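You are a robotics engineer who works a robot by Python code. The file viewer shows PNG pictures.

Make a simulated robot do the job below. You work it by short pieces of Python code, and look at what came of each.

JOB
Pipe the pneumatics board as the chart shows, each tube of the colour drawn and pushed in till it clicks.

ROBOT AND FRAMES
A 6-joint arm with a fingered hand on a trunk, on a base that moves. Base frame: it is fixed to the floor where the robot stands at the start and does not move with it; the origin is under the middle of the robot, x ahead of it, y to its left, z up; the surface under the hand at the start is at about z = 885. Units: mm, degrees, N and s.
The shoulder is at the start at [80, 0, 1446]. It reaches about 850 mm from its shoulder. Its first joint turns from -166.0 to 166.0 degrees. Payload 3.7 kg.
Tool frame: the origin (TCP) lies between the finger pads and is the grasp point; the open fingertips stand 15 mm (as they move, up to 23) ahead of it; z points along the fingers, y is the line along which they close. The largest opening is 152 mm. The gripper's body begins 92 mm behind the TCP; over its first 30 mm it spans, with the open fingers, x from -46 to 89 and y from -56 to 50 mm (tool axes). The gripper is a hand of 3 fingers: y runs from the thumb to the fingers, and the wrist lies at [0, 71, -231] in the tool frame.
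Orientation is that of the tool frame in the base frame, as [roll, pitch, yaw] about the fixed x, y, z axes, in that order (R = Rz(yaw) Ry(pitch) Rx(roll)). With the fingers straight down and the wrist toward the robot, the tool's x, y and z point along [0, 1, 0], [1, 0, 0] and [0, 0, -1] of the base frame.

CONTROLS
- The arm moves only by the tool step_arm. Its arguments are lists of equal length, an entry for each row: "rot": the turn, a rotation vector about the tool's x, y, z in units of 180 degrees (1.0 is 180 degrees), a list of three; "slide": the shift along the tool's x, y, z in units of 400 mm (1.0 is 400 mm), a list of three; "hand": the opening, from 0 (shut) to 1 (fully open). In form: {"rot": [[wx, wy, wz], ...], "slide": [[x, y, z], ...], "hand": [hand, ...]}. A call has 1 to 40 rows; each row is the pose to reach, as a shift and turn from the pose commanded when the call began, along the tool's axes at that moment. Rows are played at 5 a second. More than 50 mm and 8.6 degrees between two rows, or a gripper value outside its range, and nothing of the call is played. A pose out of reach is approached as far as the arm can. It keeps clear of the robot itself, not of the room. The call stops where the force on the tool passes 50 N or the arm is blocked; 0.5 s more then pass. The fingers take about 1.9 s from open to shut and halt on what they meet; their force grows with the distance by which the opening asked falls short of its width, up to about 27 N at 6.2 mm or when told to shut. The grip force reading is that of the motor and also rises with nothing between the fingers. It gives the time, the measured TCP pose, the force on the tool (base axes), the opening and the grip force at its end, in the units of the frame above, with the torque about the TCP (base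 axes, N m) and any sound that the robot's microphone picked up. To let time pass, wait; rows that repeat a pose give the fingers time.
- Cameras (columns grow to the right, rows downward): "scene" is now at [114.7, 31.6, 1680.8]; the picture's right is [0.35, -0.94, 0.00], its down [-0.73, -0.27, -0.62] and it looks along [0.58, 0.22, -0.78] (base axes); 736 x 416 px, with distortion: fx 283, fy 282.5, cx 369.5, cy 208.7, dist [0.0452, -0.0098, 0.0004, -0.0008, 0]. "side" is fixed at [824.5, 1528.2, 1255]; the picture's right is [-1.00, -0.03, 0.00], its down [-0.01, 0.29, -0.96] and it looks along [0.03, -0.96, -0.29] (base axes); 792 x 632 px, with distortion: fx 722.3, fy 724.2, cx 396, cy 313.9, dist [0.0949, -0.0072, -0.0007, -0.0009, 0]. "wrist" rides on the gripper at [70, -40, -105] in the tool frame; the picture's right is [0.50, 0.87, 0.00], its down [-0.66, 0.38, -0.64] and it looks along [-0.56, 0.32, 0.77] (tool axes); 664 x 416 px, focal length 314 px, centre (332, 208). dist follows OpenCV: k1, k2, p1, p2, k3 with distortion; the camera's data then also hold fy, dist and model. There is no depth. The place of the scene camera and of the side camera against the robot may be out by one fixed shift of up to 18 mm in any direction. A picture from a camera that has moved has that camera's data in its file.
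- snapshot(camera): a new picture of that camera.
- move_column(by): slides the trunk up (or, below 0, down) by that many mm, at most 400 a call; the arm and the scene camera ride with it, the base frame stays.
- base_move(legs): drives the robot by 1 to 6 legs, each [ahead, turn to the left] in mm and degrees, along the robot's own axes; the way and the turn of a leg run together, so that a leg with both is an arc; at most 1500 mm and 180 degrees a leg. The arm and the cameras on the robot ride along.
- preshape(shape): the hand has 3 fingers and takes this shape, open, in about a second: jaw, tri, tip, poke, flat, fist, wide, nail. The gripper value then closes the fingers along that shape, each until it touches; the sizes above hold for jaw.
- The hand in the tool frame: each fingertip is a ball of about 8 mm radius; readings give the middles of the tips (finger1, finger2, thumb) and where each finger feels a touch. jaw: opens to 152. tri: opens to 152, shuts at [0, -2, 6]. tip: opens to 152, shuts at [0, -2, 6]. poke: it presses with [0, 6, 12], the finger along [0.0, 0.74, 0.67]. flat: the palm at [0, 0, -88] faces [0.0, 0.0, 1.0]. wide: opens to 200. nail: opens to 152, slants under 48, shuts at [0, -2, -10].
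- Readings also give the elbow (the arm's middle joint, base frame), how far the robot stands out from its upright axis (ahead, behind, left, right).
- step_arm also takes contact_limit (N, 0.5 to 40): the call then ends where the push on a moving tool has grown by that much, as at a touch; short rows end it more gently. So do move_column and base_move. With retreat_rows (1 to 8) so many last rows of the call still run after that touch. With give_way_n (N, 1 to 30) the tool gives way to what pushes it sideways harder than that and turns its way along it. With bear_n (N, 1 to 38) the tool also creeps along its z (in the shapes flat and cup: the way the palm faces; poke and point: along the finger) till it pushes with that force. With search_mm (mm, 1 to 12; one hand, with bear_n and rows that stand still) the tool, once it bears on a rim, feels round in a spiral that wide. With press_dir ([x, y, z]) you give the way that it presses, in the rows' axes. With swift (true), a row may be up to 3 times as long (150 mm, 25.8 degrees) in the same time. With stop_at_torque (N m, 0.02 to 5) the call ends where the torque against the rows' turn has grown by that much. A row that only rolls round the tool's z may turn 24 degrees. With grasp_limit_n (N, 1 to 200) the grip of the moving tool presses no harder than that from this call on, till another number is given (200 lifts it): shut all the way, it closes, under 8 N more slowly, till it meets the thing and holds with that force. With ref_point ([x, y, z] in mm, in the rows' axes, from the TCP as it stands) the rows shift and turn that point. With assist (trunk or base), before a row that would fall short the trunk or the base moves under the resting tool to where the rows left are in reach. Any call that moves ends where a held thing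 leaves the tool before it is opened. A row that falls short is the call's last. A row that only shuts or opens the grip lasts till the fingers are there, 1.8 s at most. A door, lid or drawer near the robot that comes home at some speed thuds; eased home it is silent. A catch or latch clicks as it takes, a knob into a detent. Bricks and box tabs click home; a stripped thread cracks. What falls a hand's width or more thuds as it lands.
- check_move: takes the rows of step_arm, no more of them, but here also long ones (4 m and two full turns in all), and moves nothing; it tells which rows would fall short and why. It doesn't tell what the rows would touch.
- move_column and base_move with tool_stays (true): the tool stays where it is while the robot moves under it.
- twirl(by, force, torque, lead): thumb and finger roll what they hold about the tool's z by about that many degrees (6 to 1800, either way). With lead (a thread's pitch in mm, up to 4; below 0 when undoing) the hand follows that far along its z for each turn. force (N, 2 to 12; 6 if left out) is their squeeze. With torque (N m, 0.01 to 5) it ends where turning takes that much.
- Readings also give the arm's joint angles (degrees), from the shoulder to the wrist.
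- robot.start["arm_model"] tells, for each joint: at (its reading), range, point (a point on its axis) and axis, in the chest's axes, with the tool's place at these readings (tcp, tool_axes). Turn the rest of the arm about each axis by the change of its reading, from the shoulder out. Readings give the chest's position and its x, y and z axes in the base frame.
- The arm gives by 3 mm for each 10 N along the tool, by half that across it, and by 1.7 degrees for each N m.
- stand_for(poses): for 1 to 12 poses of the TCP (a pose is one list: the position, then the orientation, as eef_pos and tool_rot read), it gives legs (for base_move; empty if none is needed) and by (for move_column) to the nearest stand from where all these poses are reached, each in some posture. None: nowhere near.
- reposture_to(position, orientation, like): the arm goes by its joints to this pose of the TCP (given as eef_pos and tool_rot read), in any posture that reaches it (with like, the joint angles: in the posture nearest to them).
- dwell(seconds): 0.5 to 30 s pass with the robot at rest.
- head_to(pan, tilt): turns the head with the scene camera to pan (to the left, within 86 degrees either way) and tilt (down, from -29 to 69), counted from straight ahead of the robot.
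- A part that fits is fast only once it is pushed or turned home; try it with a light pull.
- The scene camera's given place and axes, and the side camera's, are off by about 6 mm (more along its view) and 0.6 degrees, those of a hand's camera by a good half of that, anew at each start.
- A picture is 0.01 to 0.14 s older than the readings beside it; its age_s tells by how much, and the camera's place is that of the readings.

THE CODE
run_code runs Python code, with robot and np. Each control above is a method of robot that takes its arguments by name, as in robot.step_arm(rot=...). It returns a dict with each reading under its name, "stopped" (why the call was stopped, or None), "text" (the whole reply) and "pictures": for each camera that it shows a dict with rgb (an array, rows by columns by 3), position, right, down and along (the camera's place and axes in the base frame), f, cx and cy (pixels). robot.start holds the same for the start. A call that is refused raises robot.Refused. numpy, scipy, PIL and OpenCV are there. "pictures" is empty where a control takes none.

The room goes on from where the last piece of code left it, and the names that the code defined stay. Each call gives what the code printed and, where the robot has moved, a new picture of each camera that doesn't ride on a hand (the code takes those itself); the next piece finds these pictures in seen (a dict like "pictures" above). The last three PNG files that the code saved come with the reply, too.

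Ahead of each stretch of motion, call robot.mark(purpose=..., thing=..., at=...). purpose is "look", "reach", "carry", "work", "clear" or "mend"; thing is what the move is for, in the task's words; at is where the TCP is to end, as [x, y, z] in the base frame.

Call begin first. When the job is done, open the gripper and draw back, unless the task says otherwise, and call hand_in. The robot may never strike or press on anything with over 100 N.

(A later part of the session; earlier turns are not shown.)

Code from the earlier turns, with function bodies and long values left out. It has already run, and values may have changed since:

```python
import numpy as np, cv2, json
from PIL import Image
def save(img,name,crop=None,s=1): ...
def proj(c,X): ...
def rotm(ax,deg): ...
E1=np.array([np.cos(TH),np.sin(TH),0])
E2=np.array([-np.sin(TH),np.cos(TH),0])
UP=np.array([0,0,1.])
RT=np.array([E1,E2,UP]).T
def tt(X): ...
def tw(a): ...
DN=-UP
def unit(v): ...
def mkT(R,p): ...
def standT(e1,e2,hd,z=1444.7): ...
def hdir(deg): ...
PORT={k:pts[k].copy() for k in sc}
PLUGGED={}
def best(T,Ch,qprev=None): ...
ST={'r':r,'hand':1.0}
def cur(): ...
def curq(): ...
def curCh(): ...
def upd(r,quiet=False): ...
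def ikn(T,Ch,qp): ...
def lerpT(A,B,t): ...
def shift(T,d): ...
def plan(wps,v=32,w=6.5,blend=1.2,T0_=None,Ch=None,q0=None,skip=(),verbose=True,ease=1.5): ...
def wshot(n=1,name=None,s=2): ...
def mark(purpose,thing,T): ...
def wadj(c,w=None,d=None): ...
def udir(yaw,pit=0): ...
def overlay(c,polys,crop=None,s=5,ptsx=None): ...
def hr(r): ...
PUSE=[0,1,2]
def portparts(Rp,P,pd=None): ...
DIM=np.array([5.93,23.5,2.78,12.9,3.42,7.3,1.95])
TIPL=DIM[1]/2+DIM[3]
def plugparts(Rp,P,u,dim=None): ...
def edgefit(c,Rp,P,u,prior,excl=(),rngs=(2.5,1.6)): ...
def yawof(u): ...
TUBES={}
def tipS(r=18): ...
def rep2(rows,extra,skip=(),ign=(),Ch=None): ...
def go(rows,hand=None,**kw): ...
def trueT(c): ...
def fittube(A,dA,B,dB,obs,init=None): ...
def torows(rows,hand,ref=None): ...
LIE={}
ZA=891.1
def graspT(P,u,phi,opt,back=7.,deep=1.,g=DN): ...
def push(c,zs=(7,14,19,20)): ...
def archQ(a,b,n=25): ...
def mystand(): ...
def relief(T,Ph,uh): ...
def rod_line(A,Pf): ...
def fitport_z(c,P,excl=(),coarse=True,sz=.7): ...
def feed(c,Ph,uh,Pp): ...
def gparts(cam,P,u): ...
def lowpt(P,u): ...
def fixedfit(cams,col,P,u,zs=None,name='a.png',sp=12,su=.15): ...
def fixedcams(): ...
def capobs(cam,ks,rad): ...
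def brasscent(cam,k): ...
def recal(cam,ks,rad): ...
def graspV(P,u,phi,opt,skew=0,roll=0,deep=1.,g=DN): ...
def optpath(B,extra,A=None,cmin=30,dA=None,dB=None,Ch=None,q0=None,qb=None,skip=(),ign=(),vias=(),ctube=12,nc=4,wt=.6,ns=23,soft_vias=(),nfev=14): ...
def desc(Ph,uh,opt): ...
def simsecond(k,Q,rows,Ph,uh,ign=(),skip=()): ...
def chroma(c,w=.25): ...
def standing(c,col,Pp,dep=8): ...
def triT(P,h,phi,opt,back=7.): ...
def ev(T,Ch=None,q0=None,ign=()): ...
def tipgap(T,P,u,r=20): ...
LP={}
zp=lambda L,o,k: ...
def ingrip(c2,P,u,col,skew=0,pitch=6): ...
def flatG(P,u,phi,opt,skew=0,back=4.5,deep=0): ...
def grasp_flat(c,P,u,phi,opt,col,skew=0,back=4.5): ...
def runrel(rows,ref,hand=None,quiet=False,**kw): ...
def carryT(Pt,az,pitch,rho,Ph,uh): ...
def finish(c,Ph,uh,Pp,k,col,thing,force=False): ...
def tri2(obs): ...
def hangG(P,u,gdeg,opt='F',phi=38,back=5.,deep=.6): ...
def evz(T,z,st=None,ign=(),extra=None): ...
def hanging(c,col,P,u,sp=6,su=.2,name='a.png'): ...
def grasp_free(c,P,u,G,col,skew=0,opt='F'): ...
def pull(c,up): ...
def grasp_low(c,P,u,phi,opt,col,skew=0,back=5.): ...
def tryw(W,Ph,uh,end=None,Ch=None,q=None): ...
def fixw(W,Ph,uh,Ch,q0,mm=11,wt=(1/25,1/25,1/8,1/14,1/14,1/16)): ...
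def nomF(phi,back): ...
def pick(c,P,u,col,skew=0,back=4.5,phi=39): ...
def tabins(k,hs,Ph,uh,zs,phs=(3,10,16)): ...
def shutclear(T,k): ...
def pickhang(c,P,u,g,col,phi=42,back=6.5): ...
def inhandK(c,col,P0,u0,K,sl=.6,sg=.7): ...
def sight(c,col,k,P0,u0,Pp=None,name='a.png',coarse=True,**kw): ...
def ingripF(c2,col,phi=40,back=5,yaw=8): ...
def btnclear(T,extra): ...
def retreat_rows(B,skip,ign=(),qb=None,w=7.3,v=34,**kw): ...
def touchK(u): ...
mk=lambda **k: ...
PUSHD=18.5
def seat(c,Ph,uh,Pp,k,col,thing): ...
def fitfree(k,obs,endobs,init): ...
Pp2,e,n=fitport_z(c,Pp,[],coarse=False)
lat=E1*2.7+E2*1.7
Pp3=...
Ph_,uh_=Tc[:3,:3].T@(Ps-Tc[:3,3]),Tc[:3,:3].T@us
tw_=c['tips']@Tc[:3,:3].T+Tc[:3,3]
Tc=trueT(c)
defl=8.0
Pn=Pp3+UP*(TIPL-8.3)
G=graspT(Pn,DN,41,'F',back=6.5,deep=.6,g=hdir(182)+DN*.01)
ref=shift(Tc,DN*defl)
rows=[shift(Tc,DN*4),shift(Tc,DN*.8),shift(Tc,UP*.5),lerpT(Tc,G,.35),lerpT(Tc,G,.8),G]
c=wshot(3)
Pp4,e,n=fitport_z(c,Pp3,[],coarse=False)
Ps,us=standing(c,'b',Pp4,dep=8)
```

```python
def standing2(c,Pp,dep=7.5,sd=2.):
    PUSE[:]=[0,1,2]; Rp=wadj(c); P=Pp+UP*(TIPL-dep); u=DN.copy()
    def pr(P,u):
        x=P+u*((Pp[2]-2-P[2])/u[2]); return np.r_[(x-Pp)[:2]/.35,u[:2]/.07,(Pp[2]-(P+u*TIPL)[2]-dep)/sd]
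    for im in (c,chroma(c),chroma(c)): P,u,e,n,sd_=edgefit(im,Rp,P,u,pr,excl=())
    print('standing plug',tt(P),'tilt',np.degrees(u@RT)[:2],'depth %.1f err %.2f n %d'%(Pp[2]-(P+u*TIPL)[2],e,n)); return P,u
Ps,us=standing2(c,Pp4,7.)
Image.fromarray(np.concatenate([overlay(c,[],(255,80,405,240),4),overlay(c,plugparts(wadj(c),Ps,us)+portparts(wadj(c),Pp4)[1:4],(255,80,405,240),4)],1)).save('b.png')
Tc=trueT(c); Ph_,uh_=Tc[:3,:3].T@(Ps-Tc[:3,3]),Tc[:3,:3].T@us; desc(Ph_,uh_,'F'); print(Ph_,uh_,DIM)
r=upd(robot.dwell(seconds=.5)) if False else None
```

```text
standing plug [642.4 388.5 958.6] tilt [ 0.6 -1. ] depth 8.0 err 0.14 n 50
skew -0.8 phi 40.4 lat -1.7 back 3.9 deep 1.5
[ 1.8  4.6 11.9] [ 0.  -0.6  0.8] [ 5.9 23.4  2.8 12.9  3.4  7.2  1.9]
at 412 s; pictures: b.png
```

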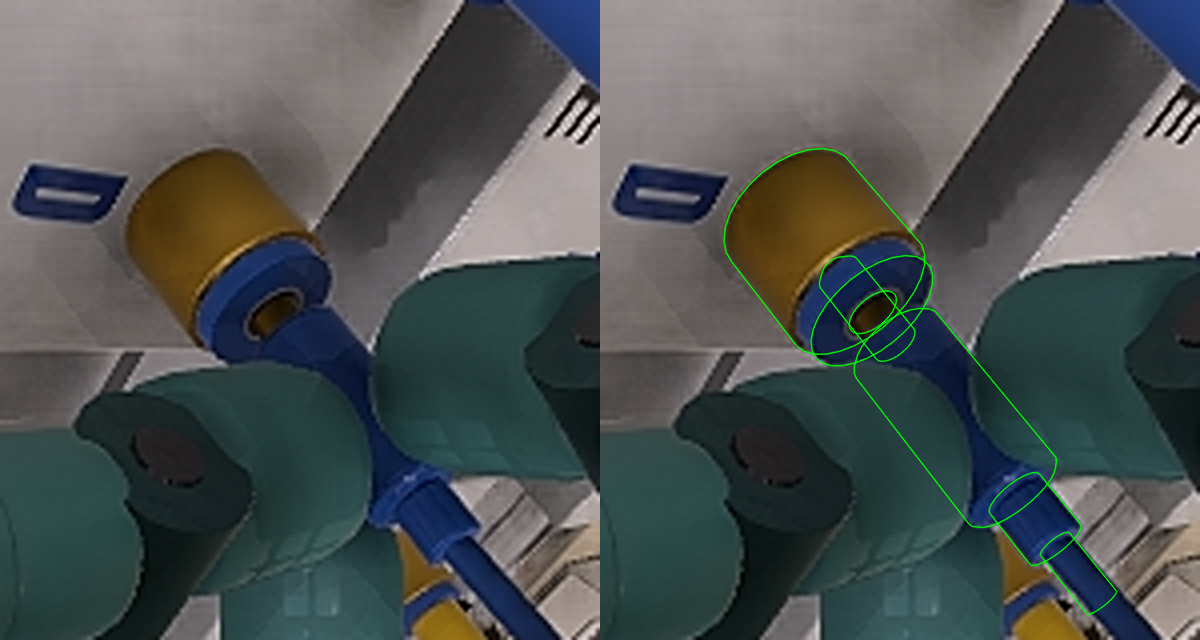

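```python
Pn=np.r_[Pp4[:2]*.5+Ps[:2]*.5,Ps[2]]; G=graspT(Pn,DN,41,'F',back=6.5,deep=.3,g=hdir(182)+DN*.01); print('shift',(G[:3,3]-Tc[:3,3])@RT)
r=runrel([lerpT(Tc,G,.7),G,G],Tc,[hr(19),hr(15),0])
c=wshot(3); Pp5,e,n=fitport_z(c,Pp4,[],coarse=False); print(tt(Pp5),e,n)
Ps,us=standing2(c,Pp5,8.)
Image.fromarray(np.concatenate([overlay(c,[],(255,80,405,240),4),overlay(c,plugparts(wadj(c),Ps,us)+portparts(wadj(c),Pp5)[1:4],(255,80,405,240),4)],1)).save('b.png')
Tc=trueT(c); Ph,uh=Tc[:3,:3].T@(Ps-Tc[:3,3]),Tc[:3,:3].T@us; desc(Ph,uh,'F')
```

```text
shift [ 1.4 -1.6  2.4]
t 417.8 stop: None | tbl [654.5 390.1 968.5] F [ 0.9 -0.6  1.8] open 14.1 grip 27.1 q [ -61   25   75   -1 -100   59] zc 1470.0
    fingertips: [[10.4, 5.9, 2.9], [-9.5, 5.8, 4.3], [0.3, 0.2, -2.4]]
    touch: [[7.2, 7.7, 9.6], [-4.8, 6.4, 9.0], -]
    joints allow a turn about the tool's z of: [110.0, -240.0]
wrist picture 109
[641.6 387.3 942.7] 0.1386828397331783 131
standing plug [641.3 387.3 959.7] tilt [1.  0.4] depth 7.7 err 0.16 n 36
skew 0.1 phi 42.1 lat -0.6 back 6.1 deep -0.9
at 418 s; pictures: scene, side, b.png
```

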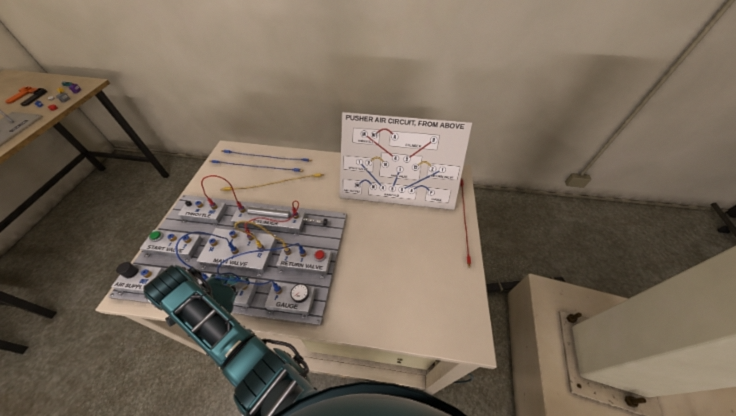

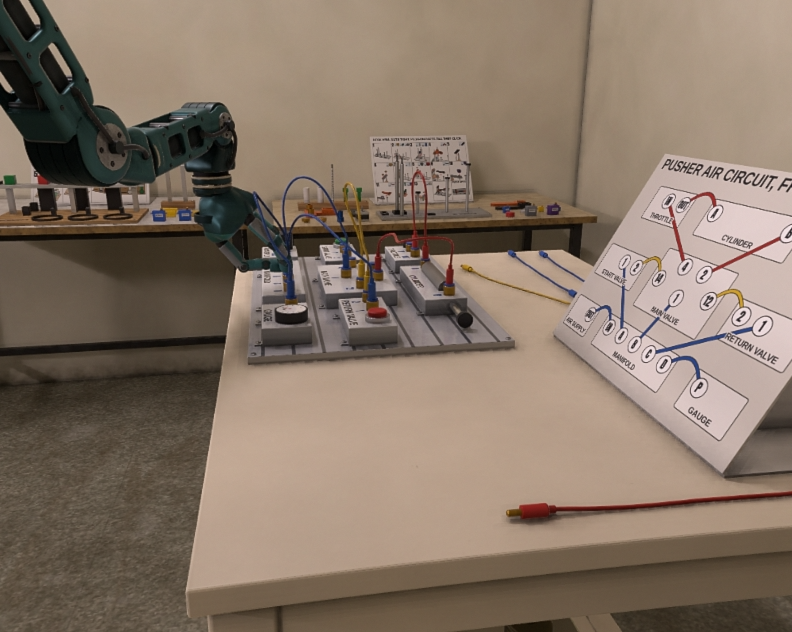

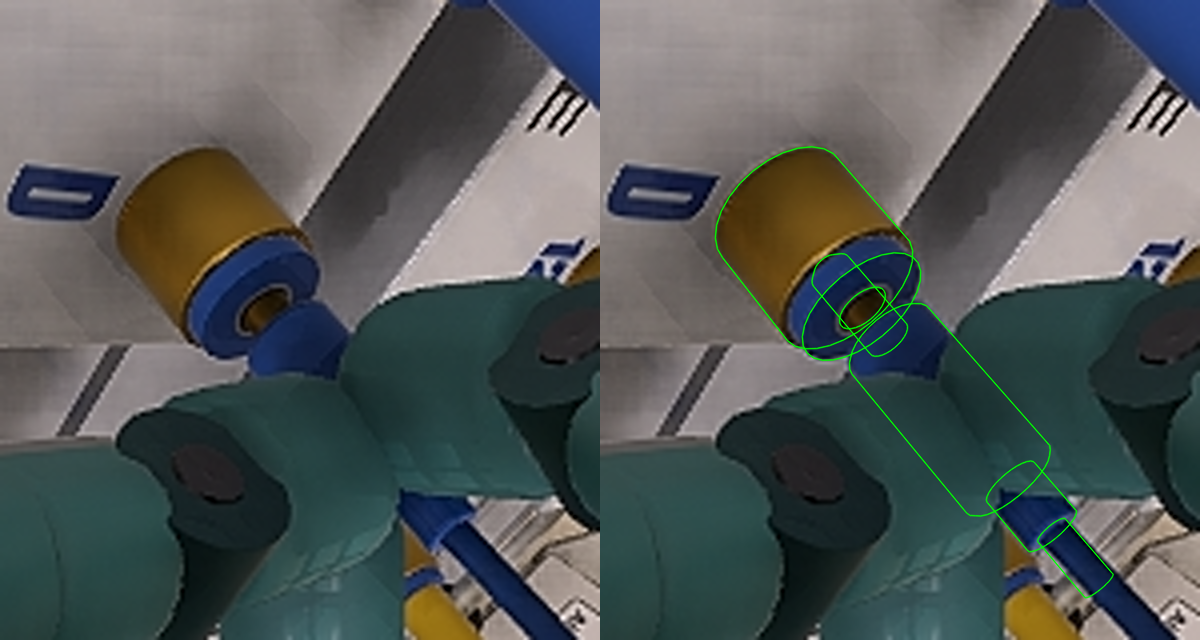

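```python
mark('work','blue tube into manifold D',Pp5+UP*18)
z0=trueT(c)[2,3]; c,r=push(c,(7,14,PUSHD-.8,PUSHD)); ims=[overlay(c,[],(250,90,400,240),3)]
if 'snap' in r['text'] or 'click' in r['text']:
    defl=PUSHD-(z0-trueT(c)[2,3]); c,r=pull(c,defl+5); ims.append(overlay(c,[],(250,90,400,240),3)); PLUGGED['D']='b'
Image.fromarray(np.concatenate(ims,1)).save('b.png')
```

```text
t 418.9 stop: None | tbl [653.6 390.  956.6] F [-0.6  0.2 14.4] open 14.2 grip 27.0 q [-62  25  72  -2 -96  59] zc 1470.4
    fingertips: [[10.4, 5.9, 2.9], [-10.5, 6.5, 2.1], [0.3, 0.2, -2.4]]
    touch: [[6.1, 8.0, 9.2], [-5.2, 7.0, 7.8], -]
    joints allow a turn about the tool's z of: [100.0, -240.0]
    heard: snap
wrist picture 110
moved [  1.1   0.2 -12.8]
t 419.6 stop: None | tbl [653.7 390.1 956.6] F [-1.5 -2.8 -2.2] open 14.2 grip 26.8 q [-61  25  73  -1 -98  59] zc 1470.0
    fingertips: [[10.4, 5.9, 2.9], [-10.1, 5.8, 4.3], [0.3, 0.2, -2.4]]
    touch: [[6.1, 8.4, 9.3], [-5.3, 7.5, 6.9], -]
    joints allow a turn about the tool's z of: [100.0, -240.0]
wrist picture 111
moved [-0.8  0.   2. ]
at 420 s; pictures: scene, side, b.png
```

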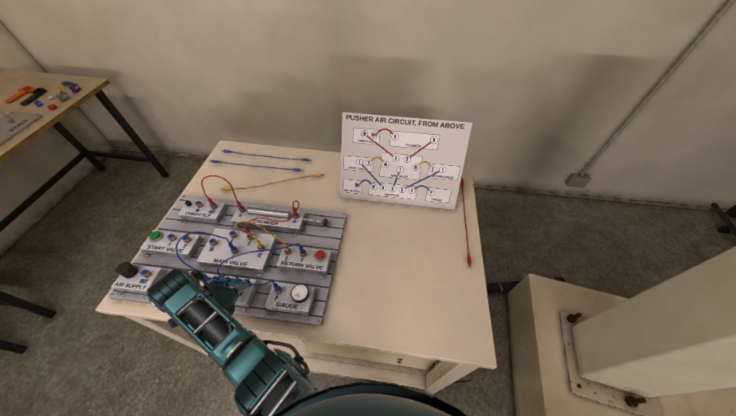

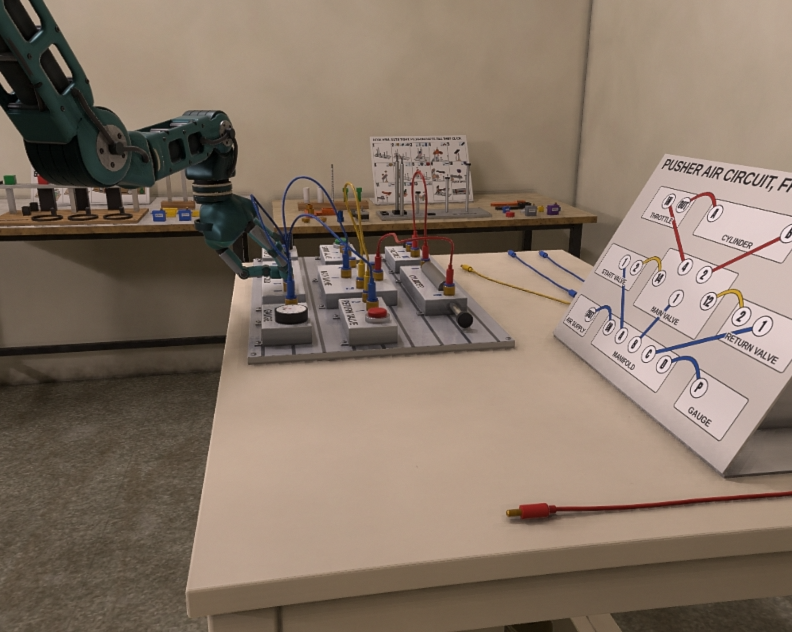

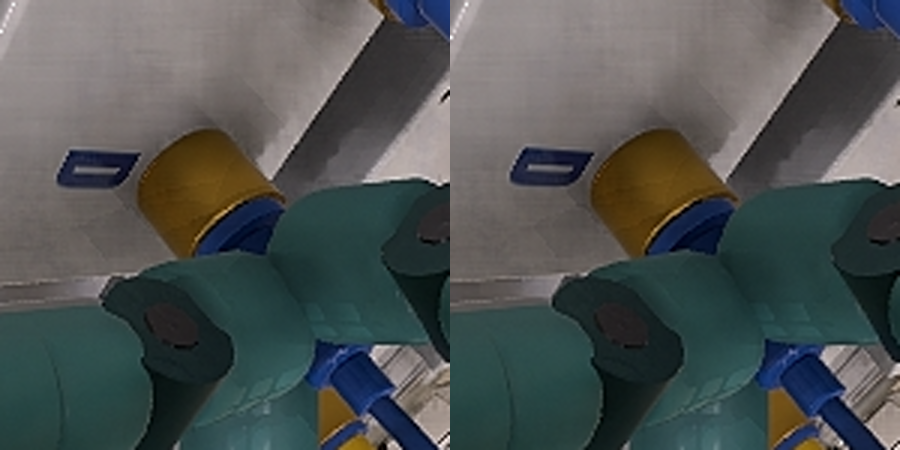

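```python
cams=fixedcams()
print({k:(tt(v[0]).round(1).tolist(),round(yawof(v[1]),1)) if isinstance(v,tuple) else type(v) for k,v in LP.items()})
print({k:type(v) for k,v in LIE.items()} if isinstance(LIE,dict) else type(LIE))
Qa=archQ('P','D')
Image.fromarray(overlay(cams[1],[],(215,150,345,320),5,ptsx=proj(cams[1],Qa))).save('a.png')
Image.fromarray(overlay(cams[0],[],(205,235,305,320),8,ptsx=proj(cams[0],Qa))).save('b.png')
save(c['rgb'],'c.png',None,1.5)
```

```text
{'bB_n': ([349.4, 938.6, 889.0], np.float64(161.9)), 'bB_f': ([673.7, 937.6, 890.1], np.float64(15.2)), 'bA_r': ([602.3, 687.6, 891.1], np.float64(-89.2)), 'bA_l': ([598.7, 1021.2, 891.1], np.float64(86.5)), 'yL_l': ([406.4, 857.7, 891.1], np.float64(74.3)), 'bC_l': ([298.3, 962.2, 891.1], np.float64(89.0)), 'rB_f': ([455.4, 1034.3, 891.1], np.float64(-1.1)), 'yL_r': ([292.3, 538.4, 891.1], np.float64(-118.7)), 'bC_r': ([292.6, 627.5, 891.1], np.float64(-91.0))}
{'yN_l': <class 'tuple'>, 'b2_l': <class 'tuple'>, 'b1_l': <class 'tuple'>, 'rA_r': <class 'tuple'>}
at 420 s; pictures: a.png, b.png, c.png
```

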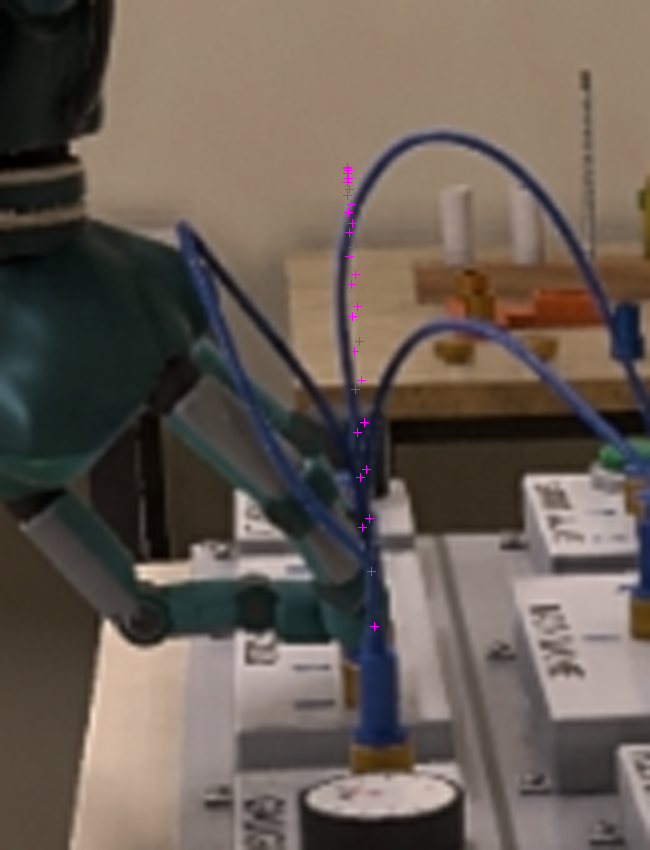

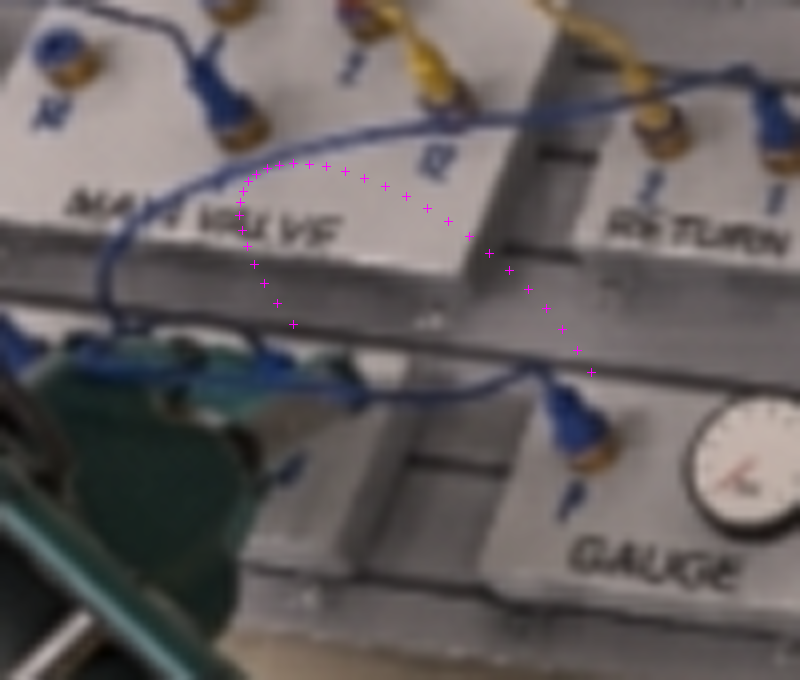

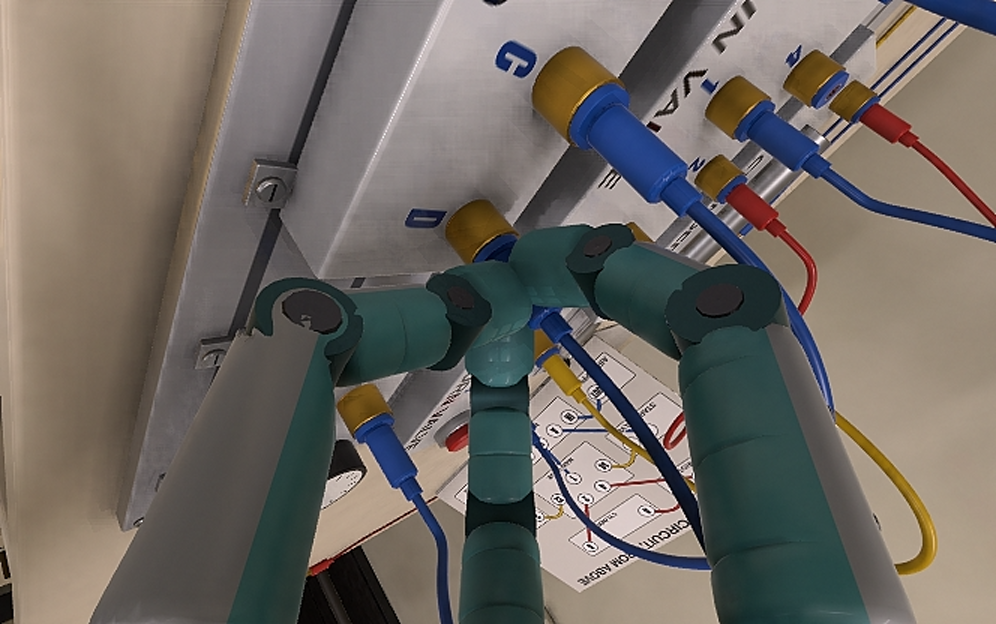

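```python
o1=zp([(540,372),(480,390),(400,398),(300,390),(200,380),(120,365),(85,352)],(205,235),8)
o2=zp([(368,555),(320,510),(275,440),(235,360),(205,285),(184,230),(225,280),(280,345),(330,420)],(215,150),5)
TUBES['b3']=fittube(PORT['P']+UP*31,UP,PORT['D']+UP*31,UP,[(cams[0],o1),(cams[1],o2)])
Pf,uf=LP['rB_f']
for nm,P_,yaw in (('rev',Pf,180),('dragend',tw(np.array([700,1015,ZA])),180),('dragend2',tw(np.array([690,960,ZA])),175),('F2',tw(np.array([370,1030,ZA])),180),('F2b',tw(np.array([400,1015,ZA])),172)):
    G=flatG(P_,udir(yaw),40,'F',0,2)
    print(nm,[(z,evz(G,z)) for z in (1470,1400,1350,1300,1250,1200,1150)])
    for z in (1350,1250): print('   ',z,best(G,standT(*mystand(),z)))
```

```text
tube [[642, 487, 974], [660, 482, 1012], [676, 455, 1035], [687, 421, 1058], [695, 390, 1079], [685, 360, 1064], [662, 361, 1035], [646, 380, 1002]] len 312 cost 67
rev [(1470, None), (1400, 'm41 c4'), (1350, 'm56 c4'), (1300, 'm59 c4'), (1250, 'm50 c4'), (1200, 'm38 c4'), (1150, 'm28 c0')]
    1350 (array([ 41.8,  14.6,  76.3,  89. , -42.3,  91.4]), np.float64(56.30096481899969))
    1250 (array([ 41.8,  15.8,  96.4,  67.4, -46.8, 121.3]), np.float64(50.596474202354585))
dragend [(1470, 'm33 c4'), (1400, 'm34 c4'), (1350, 'm34 c4'), (1300, 'm31 c4'), (1250, 'm22 c4'), (1200, 'm14 c4'), (1150, 'm7 c4')]
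    1350 (array([ 80.4,  -9.7, 105.2,  89.1, -80.9,  95.5]), np.float64(34.09471360691032))
    1250 (array([ 80.4,  -7. , 124.8,  85.7, -81.9, 118. ]), np.float64(22.230170565159156))
dragend2 [(1470, 'm44 c4'), (1400, 'm44 c4'), (1350, 'm32 c4'), (1300, 'm21 c4'), (1250, 'm11 c4'), (1200, 'm3 c4'), (1150, 'm-4 c4')]
    1350 (array([ 72.7, -21.5, 114.4,  88.9, -68.3,  93.1]), np.float64(32.59048823154153))
    1250 (array([ 72.7, -19.5, 135. ,  80.2, -70.4, 117.2]), np.float64(11.972243706962558))
F2 [(1470, None), (1400, 'm9 c4'), (1350, 'm34 c4'), (1300, 'm48 c4'), (1250, 'm55 c4'), (1200, 'm42 c-1'), (1150, 'm31 c-31')]
    1350 (array([ 34. ,  28.1,  54.8, 100.3, -35.1,  77.4]), np.float64(34.76328419958958))
    1250 (array([ 34. ,  26.8,  78.8,  68.6, -37.4, 116.2]), np.float64(55.77312725181673))
F2b [(1470, None), (1400, 'm36 c4'), (1350, 'm51 c4'), (1300, 'm56 c4'), (1250, 'm37 c4'), (1200, 'm25 c-2'), (1150, 'm16 c-27')]
    1350 (array([ 30.7,  17.6,  71.8,  91.3, -23.2,  88.6]), np.float64(51.8011896126239))
    1250 (array([ 30.7,  18.4,  92.4,  50.3, -30.8, 134. ]), np.float64(37.965990590461445))
at 420 s; pictures: none, as the robot has not moved
```

```python
Pf,uf=LP['rB_f']; DZ=88
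Gr=flatG(Pf,-uf,40,'F',-4,0); B=shift(Gr,UP*(20+DZ)); qb,m=best(B,curCh()); print(qb,m)
T=cur(); zt=T[:3,2]; back=unit(-zt+E1*.25); print(back@RT)
rel=[shift(T,UP*1.5+E1*1),shift(T,UP*6+E1*7),shift(T,back*30),shift(T,back*58)]; A_=shift(T,back*90)
# the released loop may stand anywhere between upright and leaning outward
ax=PORT['D']+UP*31; Qs=[TUBES['b3'],archQ('P','D')]; TUBES['b3u']=archQ('P','D')
wps=optpath(B,tipS(22),A=A_,dA=back+UP*.3,dB=DN*.3+hdir(110),qb=qb,cmin=45,ctube=35,wt=2.5,nc=5,nfev=22)
rows=rel+plan([A_]+wps,T0_=rel[-1],blend=.8,skip=('D',),w=7.3,v=42); rep2(rows,tipS(22),('D',))
print(len(rows)); print(robot.check_move(**torows(rows[:40],hr(20)))['text'])
```

```text
[ 39.4  12.9  76.1  91.5 -34.6  88.3] 56.09472488496141
[0.8 0.  0.6]
rows 30 min margin 4@1 min clear 63@0 max dq 15 max step [39.5  8. ] end q [ 39  13  76  91 -35  88]
 path [[655, 390, 958], [704, 391, 998], [735, 454, 1014], [693, 580, 1015], [642, 671, 1022], [585, 764, 1032], [533, 861, 1039], [488, 952, 1034], [459, 1030, 1013]]
 clear [6, 10, 23, 45, 52, 72, 80, 84, 74, 70, 68, 66, 62, 63, 69, 80, 96, 112, 117, 119, 120, 122, 123, 124, 124, 125, 124, 123, 121, 118, 114, 109, 106, 105]
 tubes [-4, -2, 3, 11, 16, 27, 31, 38, 36, 33, 40, 59, 82, 97, 111, 117, 130, 146, 164, 189, 204, 222, 243, 268, 294, 321, 339, 360, 381, 400, 417, 433, 448, 451]
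34
every row is in reach
fingertips at the last pose, as now bent (base frame): [[723.0, 977.0, 1008.0], [725.0, 956.0, 1008.0], [725.0, 966.0, 1016.0]]
at 420 s; pictures: scene, side
```

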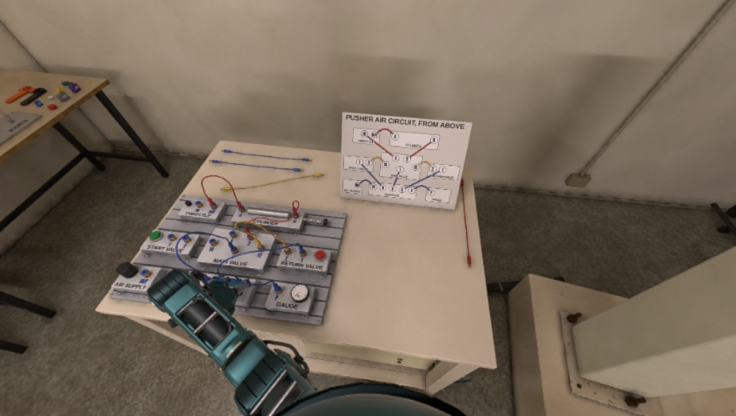

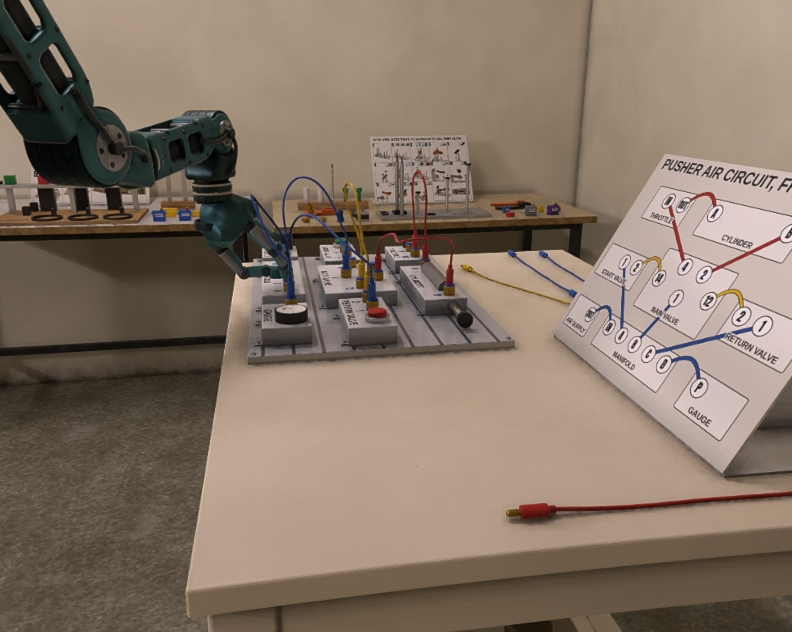

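```python
Q0=archQ('P','D'); fam=[]
for a in (0,25,50,75,95):
    d=(Q0-ax)@UP; lat=(Q0-ax)-np.outer(d,UP); fam.append(ax+lat+np.outer(d*(1-a/900),np.cos(np.radians(a))*UP+np.sin(np.radians(a))*E1))
TUBES['b3u']=np.concatenate(fam)
Tl=shift(T,back*62); A_=mkT(rotm(E2,-0)@T[:3,:3],T[:3,3]+back*100)
# tip the hand flatter on the way out, for wrist margin
Rf=lambda d:rotm(np.cross(UP,hdir(182)),-d)
rel=[shift(T,UP*1.5+E1*1),shift(T,UP*6+E1*7),mkT(Rf(1.5)@T[:3,:3],T[:3,3]+back*30),mkT(Rf(5)@T[:3,:3],T[:3,3]+back*62)]; A_=mkT(Rf(10)@T[:3,:3],T[:3,3]+back*100)
print([ikn(x,curCh(),curq()).round().tolist() for x in rel+[A_]], np.degrees(np.arccos(-A_[2,2])))
wps=optpath(B,tipS(22),A=A_,dA=back+UP*.3,dB=DN*.3+hdir(110),qb=qb,cmin=45,ctube=28,wt=2.5,nc=5,nfev=25,soft_vias=[(.25,tw(np.array([775,470,1075.])))])
rows=rel+plan([A_]+wps,T0_=rel[-1],blend=.8,skip=('D',),w=7.3,v=42); rep2(rows,tipS(22),('D',))
print(len(rows)); print(robot.check_move(**torows(rows[:40],hr(20)))['text'])
```

```text
[[-61.0, 25.0, 74.0, -1.0, -98.0, 59.0], [-62.0, 24.0, 76.0, -1.0, -100.0, 59.0], [-65.0, 22.0, 81.0, -2.0, -102.0, 62.0], [-69.0, 20.0, 88.0, -6.0, -106.0, 65.0], [-76.0, 18.0, 94.0, -11.0, -109.0, 69.0]] 51.00087655157137
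rows 44 min margin 6@21 min clear 69@0 max dq 62 max step [34.3  7.8] end q [ 51  -3 128  44 -58 138]
 path [[655, 390, 958], [733, 391, 1033], [765, 403, 1065], [753, 458, 1091], [703, 543, 1090], [610, 677, 1056], [532, 800, 1033], [485, 953, 1030]]
 clear [6, 10, 23, 48, 55, 80, 94, 104, 113, 117, 126, 135, 141, 148, 149, 149, 149, 148, 143, 141, 139, 133, 129, 124, 118, 118, 120, 117, 117, 121, 134, 137, 132, 129, 128, 125, 122, 122, 120, 120, 121, 121, 122, 121, 117, 113, 106, 101]
 tubes [-11, -12, -5, -5, -1, -8, -8, -3, 6, 6, 10, 15, 18, 20, 24, 25, 27, 30, 25, 25, 26, 32, 34, 36, 47, 58, 73, 89, 108, 128, 156, 170, 187, 204, 219, 242, 253, 269, 285, 304, 327, 350, 371, 390, 405, 420, 434, 462]
48
every row is in reach
fingertips at the last pose, as now bent (base frame): [[804.0, 831.0, 1030.0], [810.0, 812.0, 1024.0], [807.0, 819.0, 1034.0]]
at 420 s; pictures: scene, side
```

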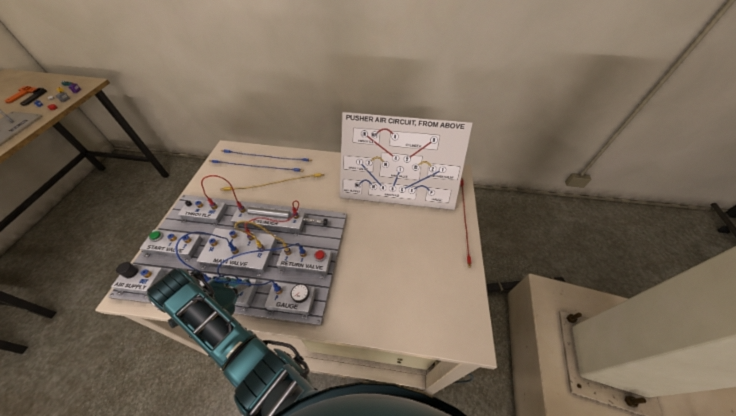

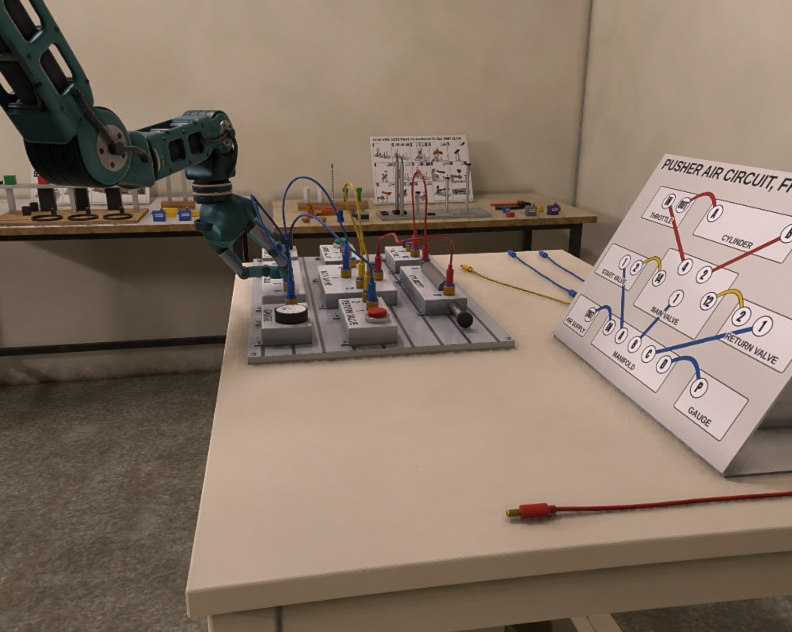

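```python
del TUBES['b3u']
rows=rel+[mkT(Rf(8)@T[:3,:3],T[:3,3]+back*88),mkT(Rf(9)@T[:3,:3],T[:3,3]+back*100)]
mark('clear','blue tube at manifold D',rows[-1])
r=go(rows,[hr(16),hr(19),hr(21),hr(21),hr(21),hr(21)])
cams=fixedcams(); c=wshot(1)
Image.fromarray(overlay(cams[1],[],(195,150,345,320),5)).save('a.png')
Image.fromarray(overlay(cams[0],[],(195,235,305,330),8)).save('b.png')
save(c['rgb'],'c.png',None,1.5)
```

```text
t 421.2 stop: None | tbl [ 730.4  391.4 1023. ] F [-0.7  0.7  0. ] open 25.1 grip 0.0 q [ -75   19   94  -10 -110   69] zc 1470.7
    fingertips: [[19.4, 11.0, 7.2], [-18.9, 11.8, 6.8], [-0.2, -20.8, 5.7]]
    joints allow a turn about the tool's z of: [100.0, -10.0]
wrist picture 112
at 421 s; pictures: scene, side, a.png, b.png, c.png
```

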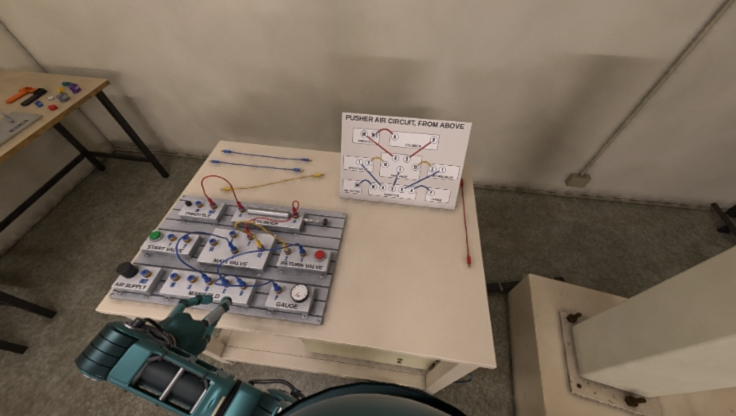

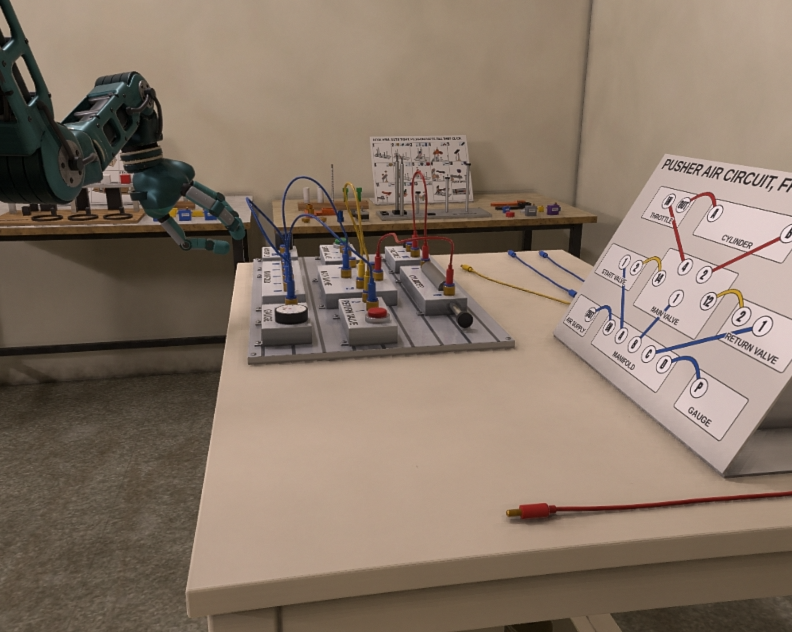

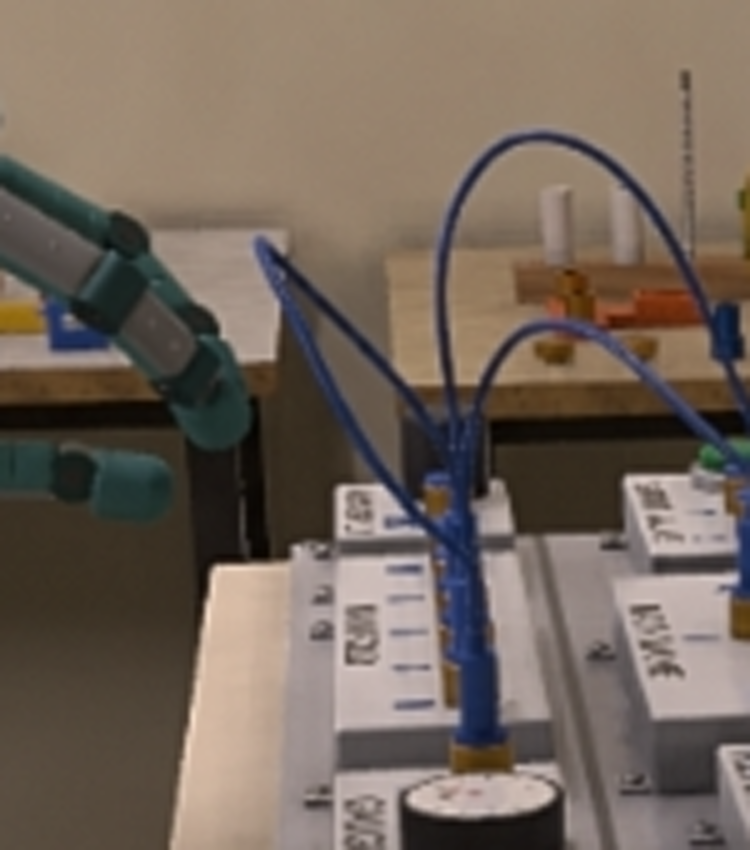

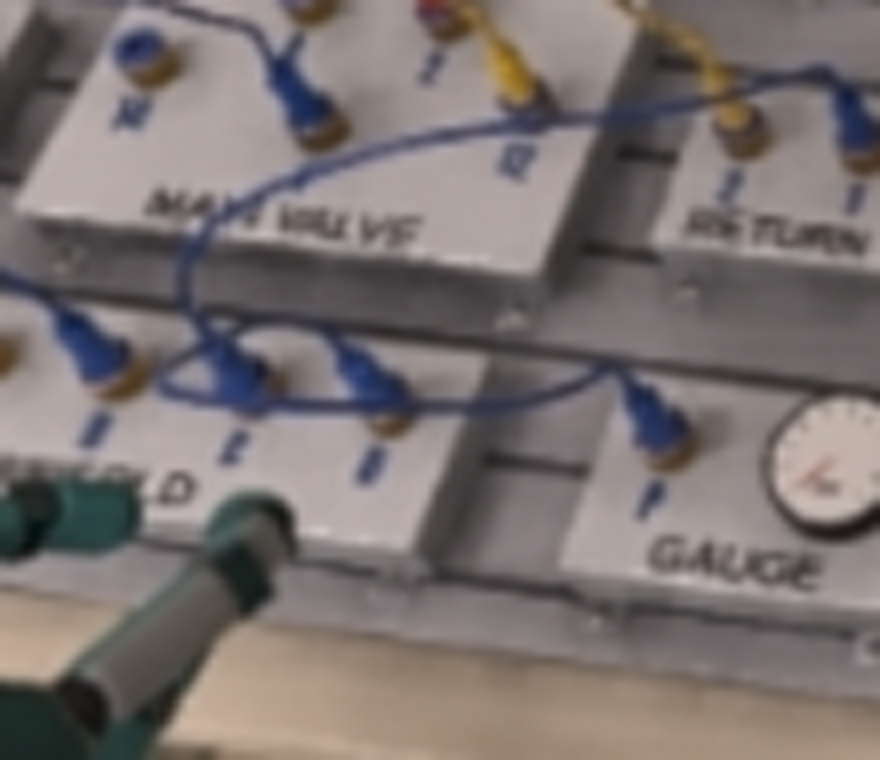

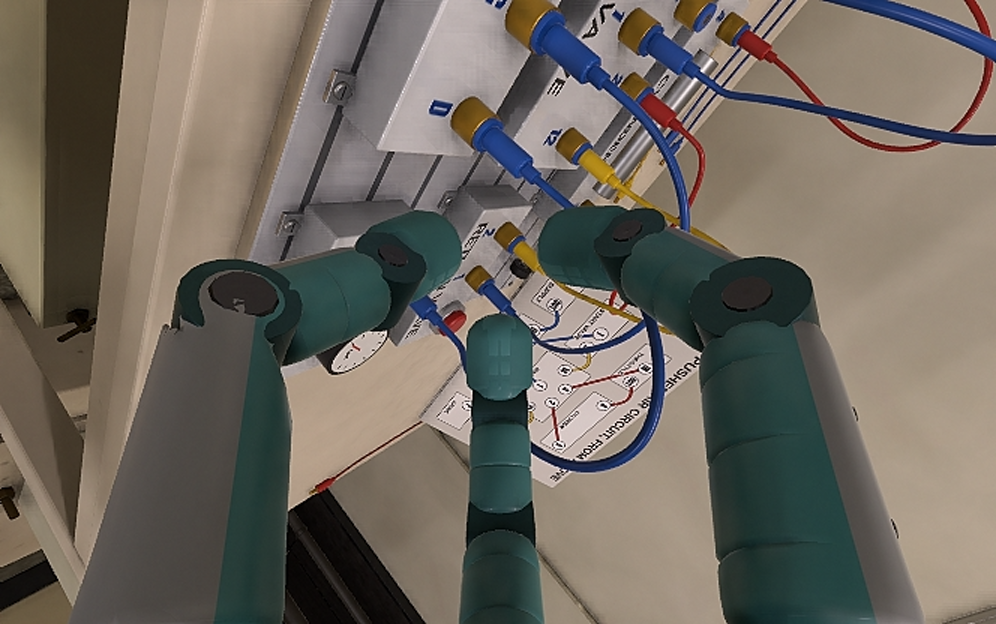

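```python
o1=zp([(610,368),(560,395),(480,408),(380,408),(280,405),(200,398),(160,382),(200,350),(260,325),(320,328)],(195,235),8)
o2=zp([(465,560),(420,525),(370,460),(325,380),(285,295),(260,242),(310,290),(370,350),(430,420)],(195,150),5)
TUBES['b3']=fittube(PORT['P']+UP*31,UP,PORT['D']+UP*31,UP,[(cams[0],o1),(cams[1],o2)])
wps=optpath(B,tipS(22),dA=E2+E1*.3,dB=DN*.3+hdir(110),qb=qb,cmin=45,ctube=30,wt=2.5,nc=5,nfev=25)
rows=plan(wps,blend=.8,w=7.3,v=42); rep2(rows,tipS(22))
print(len(rows)); print(robot.check_move(**torows(rows[:40],hr(20)))['text'])
```

```text
tube [[642, 487, 974], [660, 481, 1009], [682, 473, 1046], [700, 453, 1077], [711, 415, 1088], [698, 384, 1072], [669, 392, 1042], [647, 396, 1005]] len 329 cost 54
rows 377 min margin -99@44 min clear -11@160 max dq 356 max step [42.   8.7] end q [ 51  -4 128  43 -57 138]
 path [[726, 393, 1027], [1154, 1270, 559], [497, 702, 1936], [744, 895, 883], [741, 445, 1298], [1467, 568, 1352], [565, 850, 994], [480, 984, 1021]]
 clear [80, 74, 70, 73, 77, 78, 71, 64, 62, 64, 67, 74, 83, 93, 94, 97, 108, 116, 114, 112, 114, 118, 121, 117, 116, 112, 106, 102, 103, 105, 97, 78, 57, 57, 76, 104, 112, 118, 132, 152, 174, 197, 221, 246, 272, 296, 318, 341, 362, 379, 394, 408, 415, 424, 430, 435, 442, 445, 448, 453, 452, 453, 454, 451, 449, 448, 444, 441, 441, 439, 437, 439, 442, 443, 447, 454, 462, 469, 478, 489, 503, 515, 528, 544, 561, 579, 594, 612, 631, 651, 670, 689, 710, 732, 754, 775, 796, 817, 836, 852, 869, 883, 885, 883, 884, 884, 880, 875, 870, 858, 845, 830, 808, 783, 750, 715, 680, 641, 603, 565, 527, 489, 451, 411, 371, 333, 295, 259, 227, 198, 170, 148, 129, 109, 94, 80, 74, 81, 87, 101, 121, 141, 163, 178, 166, 155, 151, 147, 138, 132, 121, 111, 101, 75, 56, 42, 28, 10, -7, -13, -11, 2, 15, 40, 68, 99, 128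, 158, 189, 221, 249, 276, 294, 311, 328, 343, 359, 373, 389, 401, 415, 427, 439, 452, 461, 473, 483, 492, 503, 512, 521, 530, 538, 546, 553, 561, 566, 572, 576, 579, 580, 579, 577, 572, 545, 515, 485, 456, 427, 399, 369, 342, 316, 286, 257, 230, 208, 190, 179, 159, 146, 142, 115, 86, 69, 61, 53, 45, 35, 24, 12, 1, -10, -20, 8, 41, 64, 82, 109, 140, 172, 203, 233, 263, 293, 321, 347, 364, 384, 403, 417, 436, 452, 465, 481, 494, 506, 520, 532, 542, 554, 565, 574, 585, 595, 603, 613, 622, 630, 639, 645, 652, 658, 662, 665, 664, 664, 656, 645, 635, 620, 592, 561, 529, 498, 467, 437, 408, 380, 349, 320, 293, 268, 245, 226, 212, 197, 183, 175, 155, 126, 97, 81, 81, 81, 85, 99, 103, 102, 100, 98, 95, 87, 84, 80, 79, 79, 81, 85, 93, 105, 121, 139, 161, 184, 198, 207, 216, 225, 232, 239, 245, 251, 256, 261, 266, 268, 263, 257, 250, 243, 236, 227, 218, 209, 198, 186, 173, 154, 136, 121, 108, 99, 95, 94, 91, 89, 89, 90, 93, 95, 94, 86, 88, 104, 110, 122, 131, 124, 115, 114, 113, 114, 115, 112, 107, 101]
 tubes [23, 0, -5, 5, 9, 10, 6, 7, -2, -3, 6, 25, 34, 44, 52, 56, 76, 98, 101, 101, 102, 101, 106, 115, 119, 126, 130, 129, 129, 135, 142, 152, 169, 194, 226, 250, 275, 302, 333, 365, 398, 433, 468, 505, 543, 579, 617, 655, 691, 727, 763, 788, 814, 841, 864, 886, 909, 926, 942, 958, 967, 977, 985, 987, 990, 993, 990, 986, 984, 979, 971, 964, 959, 950, 941, 933, 926, 917, 907, 899, 892, 884, 875, 867, 861, 856, 848, 842, 837, 833, 828, 823, 820, 818, 816, 812, 810, 809, 809, 806, 804, 804, 802, 798, 795, 793, 785, 777, 770, 755, 739, 719, 688, 658, 623, 588, 553, 516, 479, 440, 402, 363, 327, 292, 261, 232, 200, 166, 137, 114, 99, 97, 111, 132, 156, 179, 178, 162, 141, 116, 93, 77, 72, 79, 85, 93, 97, 103, 112, 119, 133, 157, 178, 200, 223, 246, 268, 294, 322, 350, 378, 402, 421, 433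, 446, 458, 470, 480, 489, 496, 502, 506, 510, 512, 514, 514, 515, 514, 514, 513, 512, 512, 510, 509, 507, 505, 505, 503, 503, 502, 501, 502, 500, 501, 500, 499, 498, 496, 493, 489, 484, 477, 469, 458, 435, 404, 372, 338, 305, 272, 241, 212, 185, 163, 146, 134, 129, 132, 142, 157, 173, 191, 212, 234, 252, 267, 285, 314, 342, 371, 403, 429, 451, 471, 492, 511, 529, 544, 558, 570, 580, 587, 593, 596, 599, 599, 600, 599, 597, 596, 593, 590, 588, 584, 582, 579, 576, 573, 571, 568, 567, 566, 564, 563, 563, 562, 563, 564, 564, 565, 565, 566, 565, 562, 560, 554, 548, 538, 527, 515, 494, 464, 434, 403, 372, 339, 307, 278, 251, 226, 202, 183, 168, 160, 159, 164, 175, 192, 205, 217, 233, 255, 269, 266, 261, 266, 286, 291, 290, 288, 287, 284, 280, 280, 283, 284, 285, 287, 288, 291, 291, 290, 291, 296, 302, 306, 314, 325, 338, 352, 364, 375, 386, 391, 390, 391, 391, 392, 394, 396, 399, 403, 406, 410, 414, 418, 418, 413, 406, 398, 388, 378, 367, 356, 347, 340, 333, 327, 322, 317, 313, 314, 330, 347, 348, 346, 345, 352, 372, 387, 388, 396, 410, 412, 420, 429, 462]
377
would fall short: row 24, 25, 26, 27, 28, 29, 30, 31, 32, 33, 34, 35, 36, 37, 38, 39, 40 (row 24: the arm would meet the robot's body; short by 9.0 mm and 2.0 degrees; another posture of the arm reaches the last pose; with assist the robot looks for a place from which the rows are in reach)
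fingertips at the last pose, as now bent (base frame): [[1257.0, 837.0, 764.0], [1293.0, 832.0, 753.0], [1270.0, 803.0, 758.0]]
at 421 s; pictures: scene, side
```

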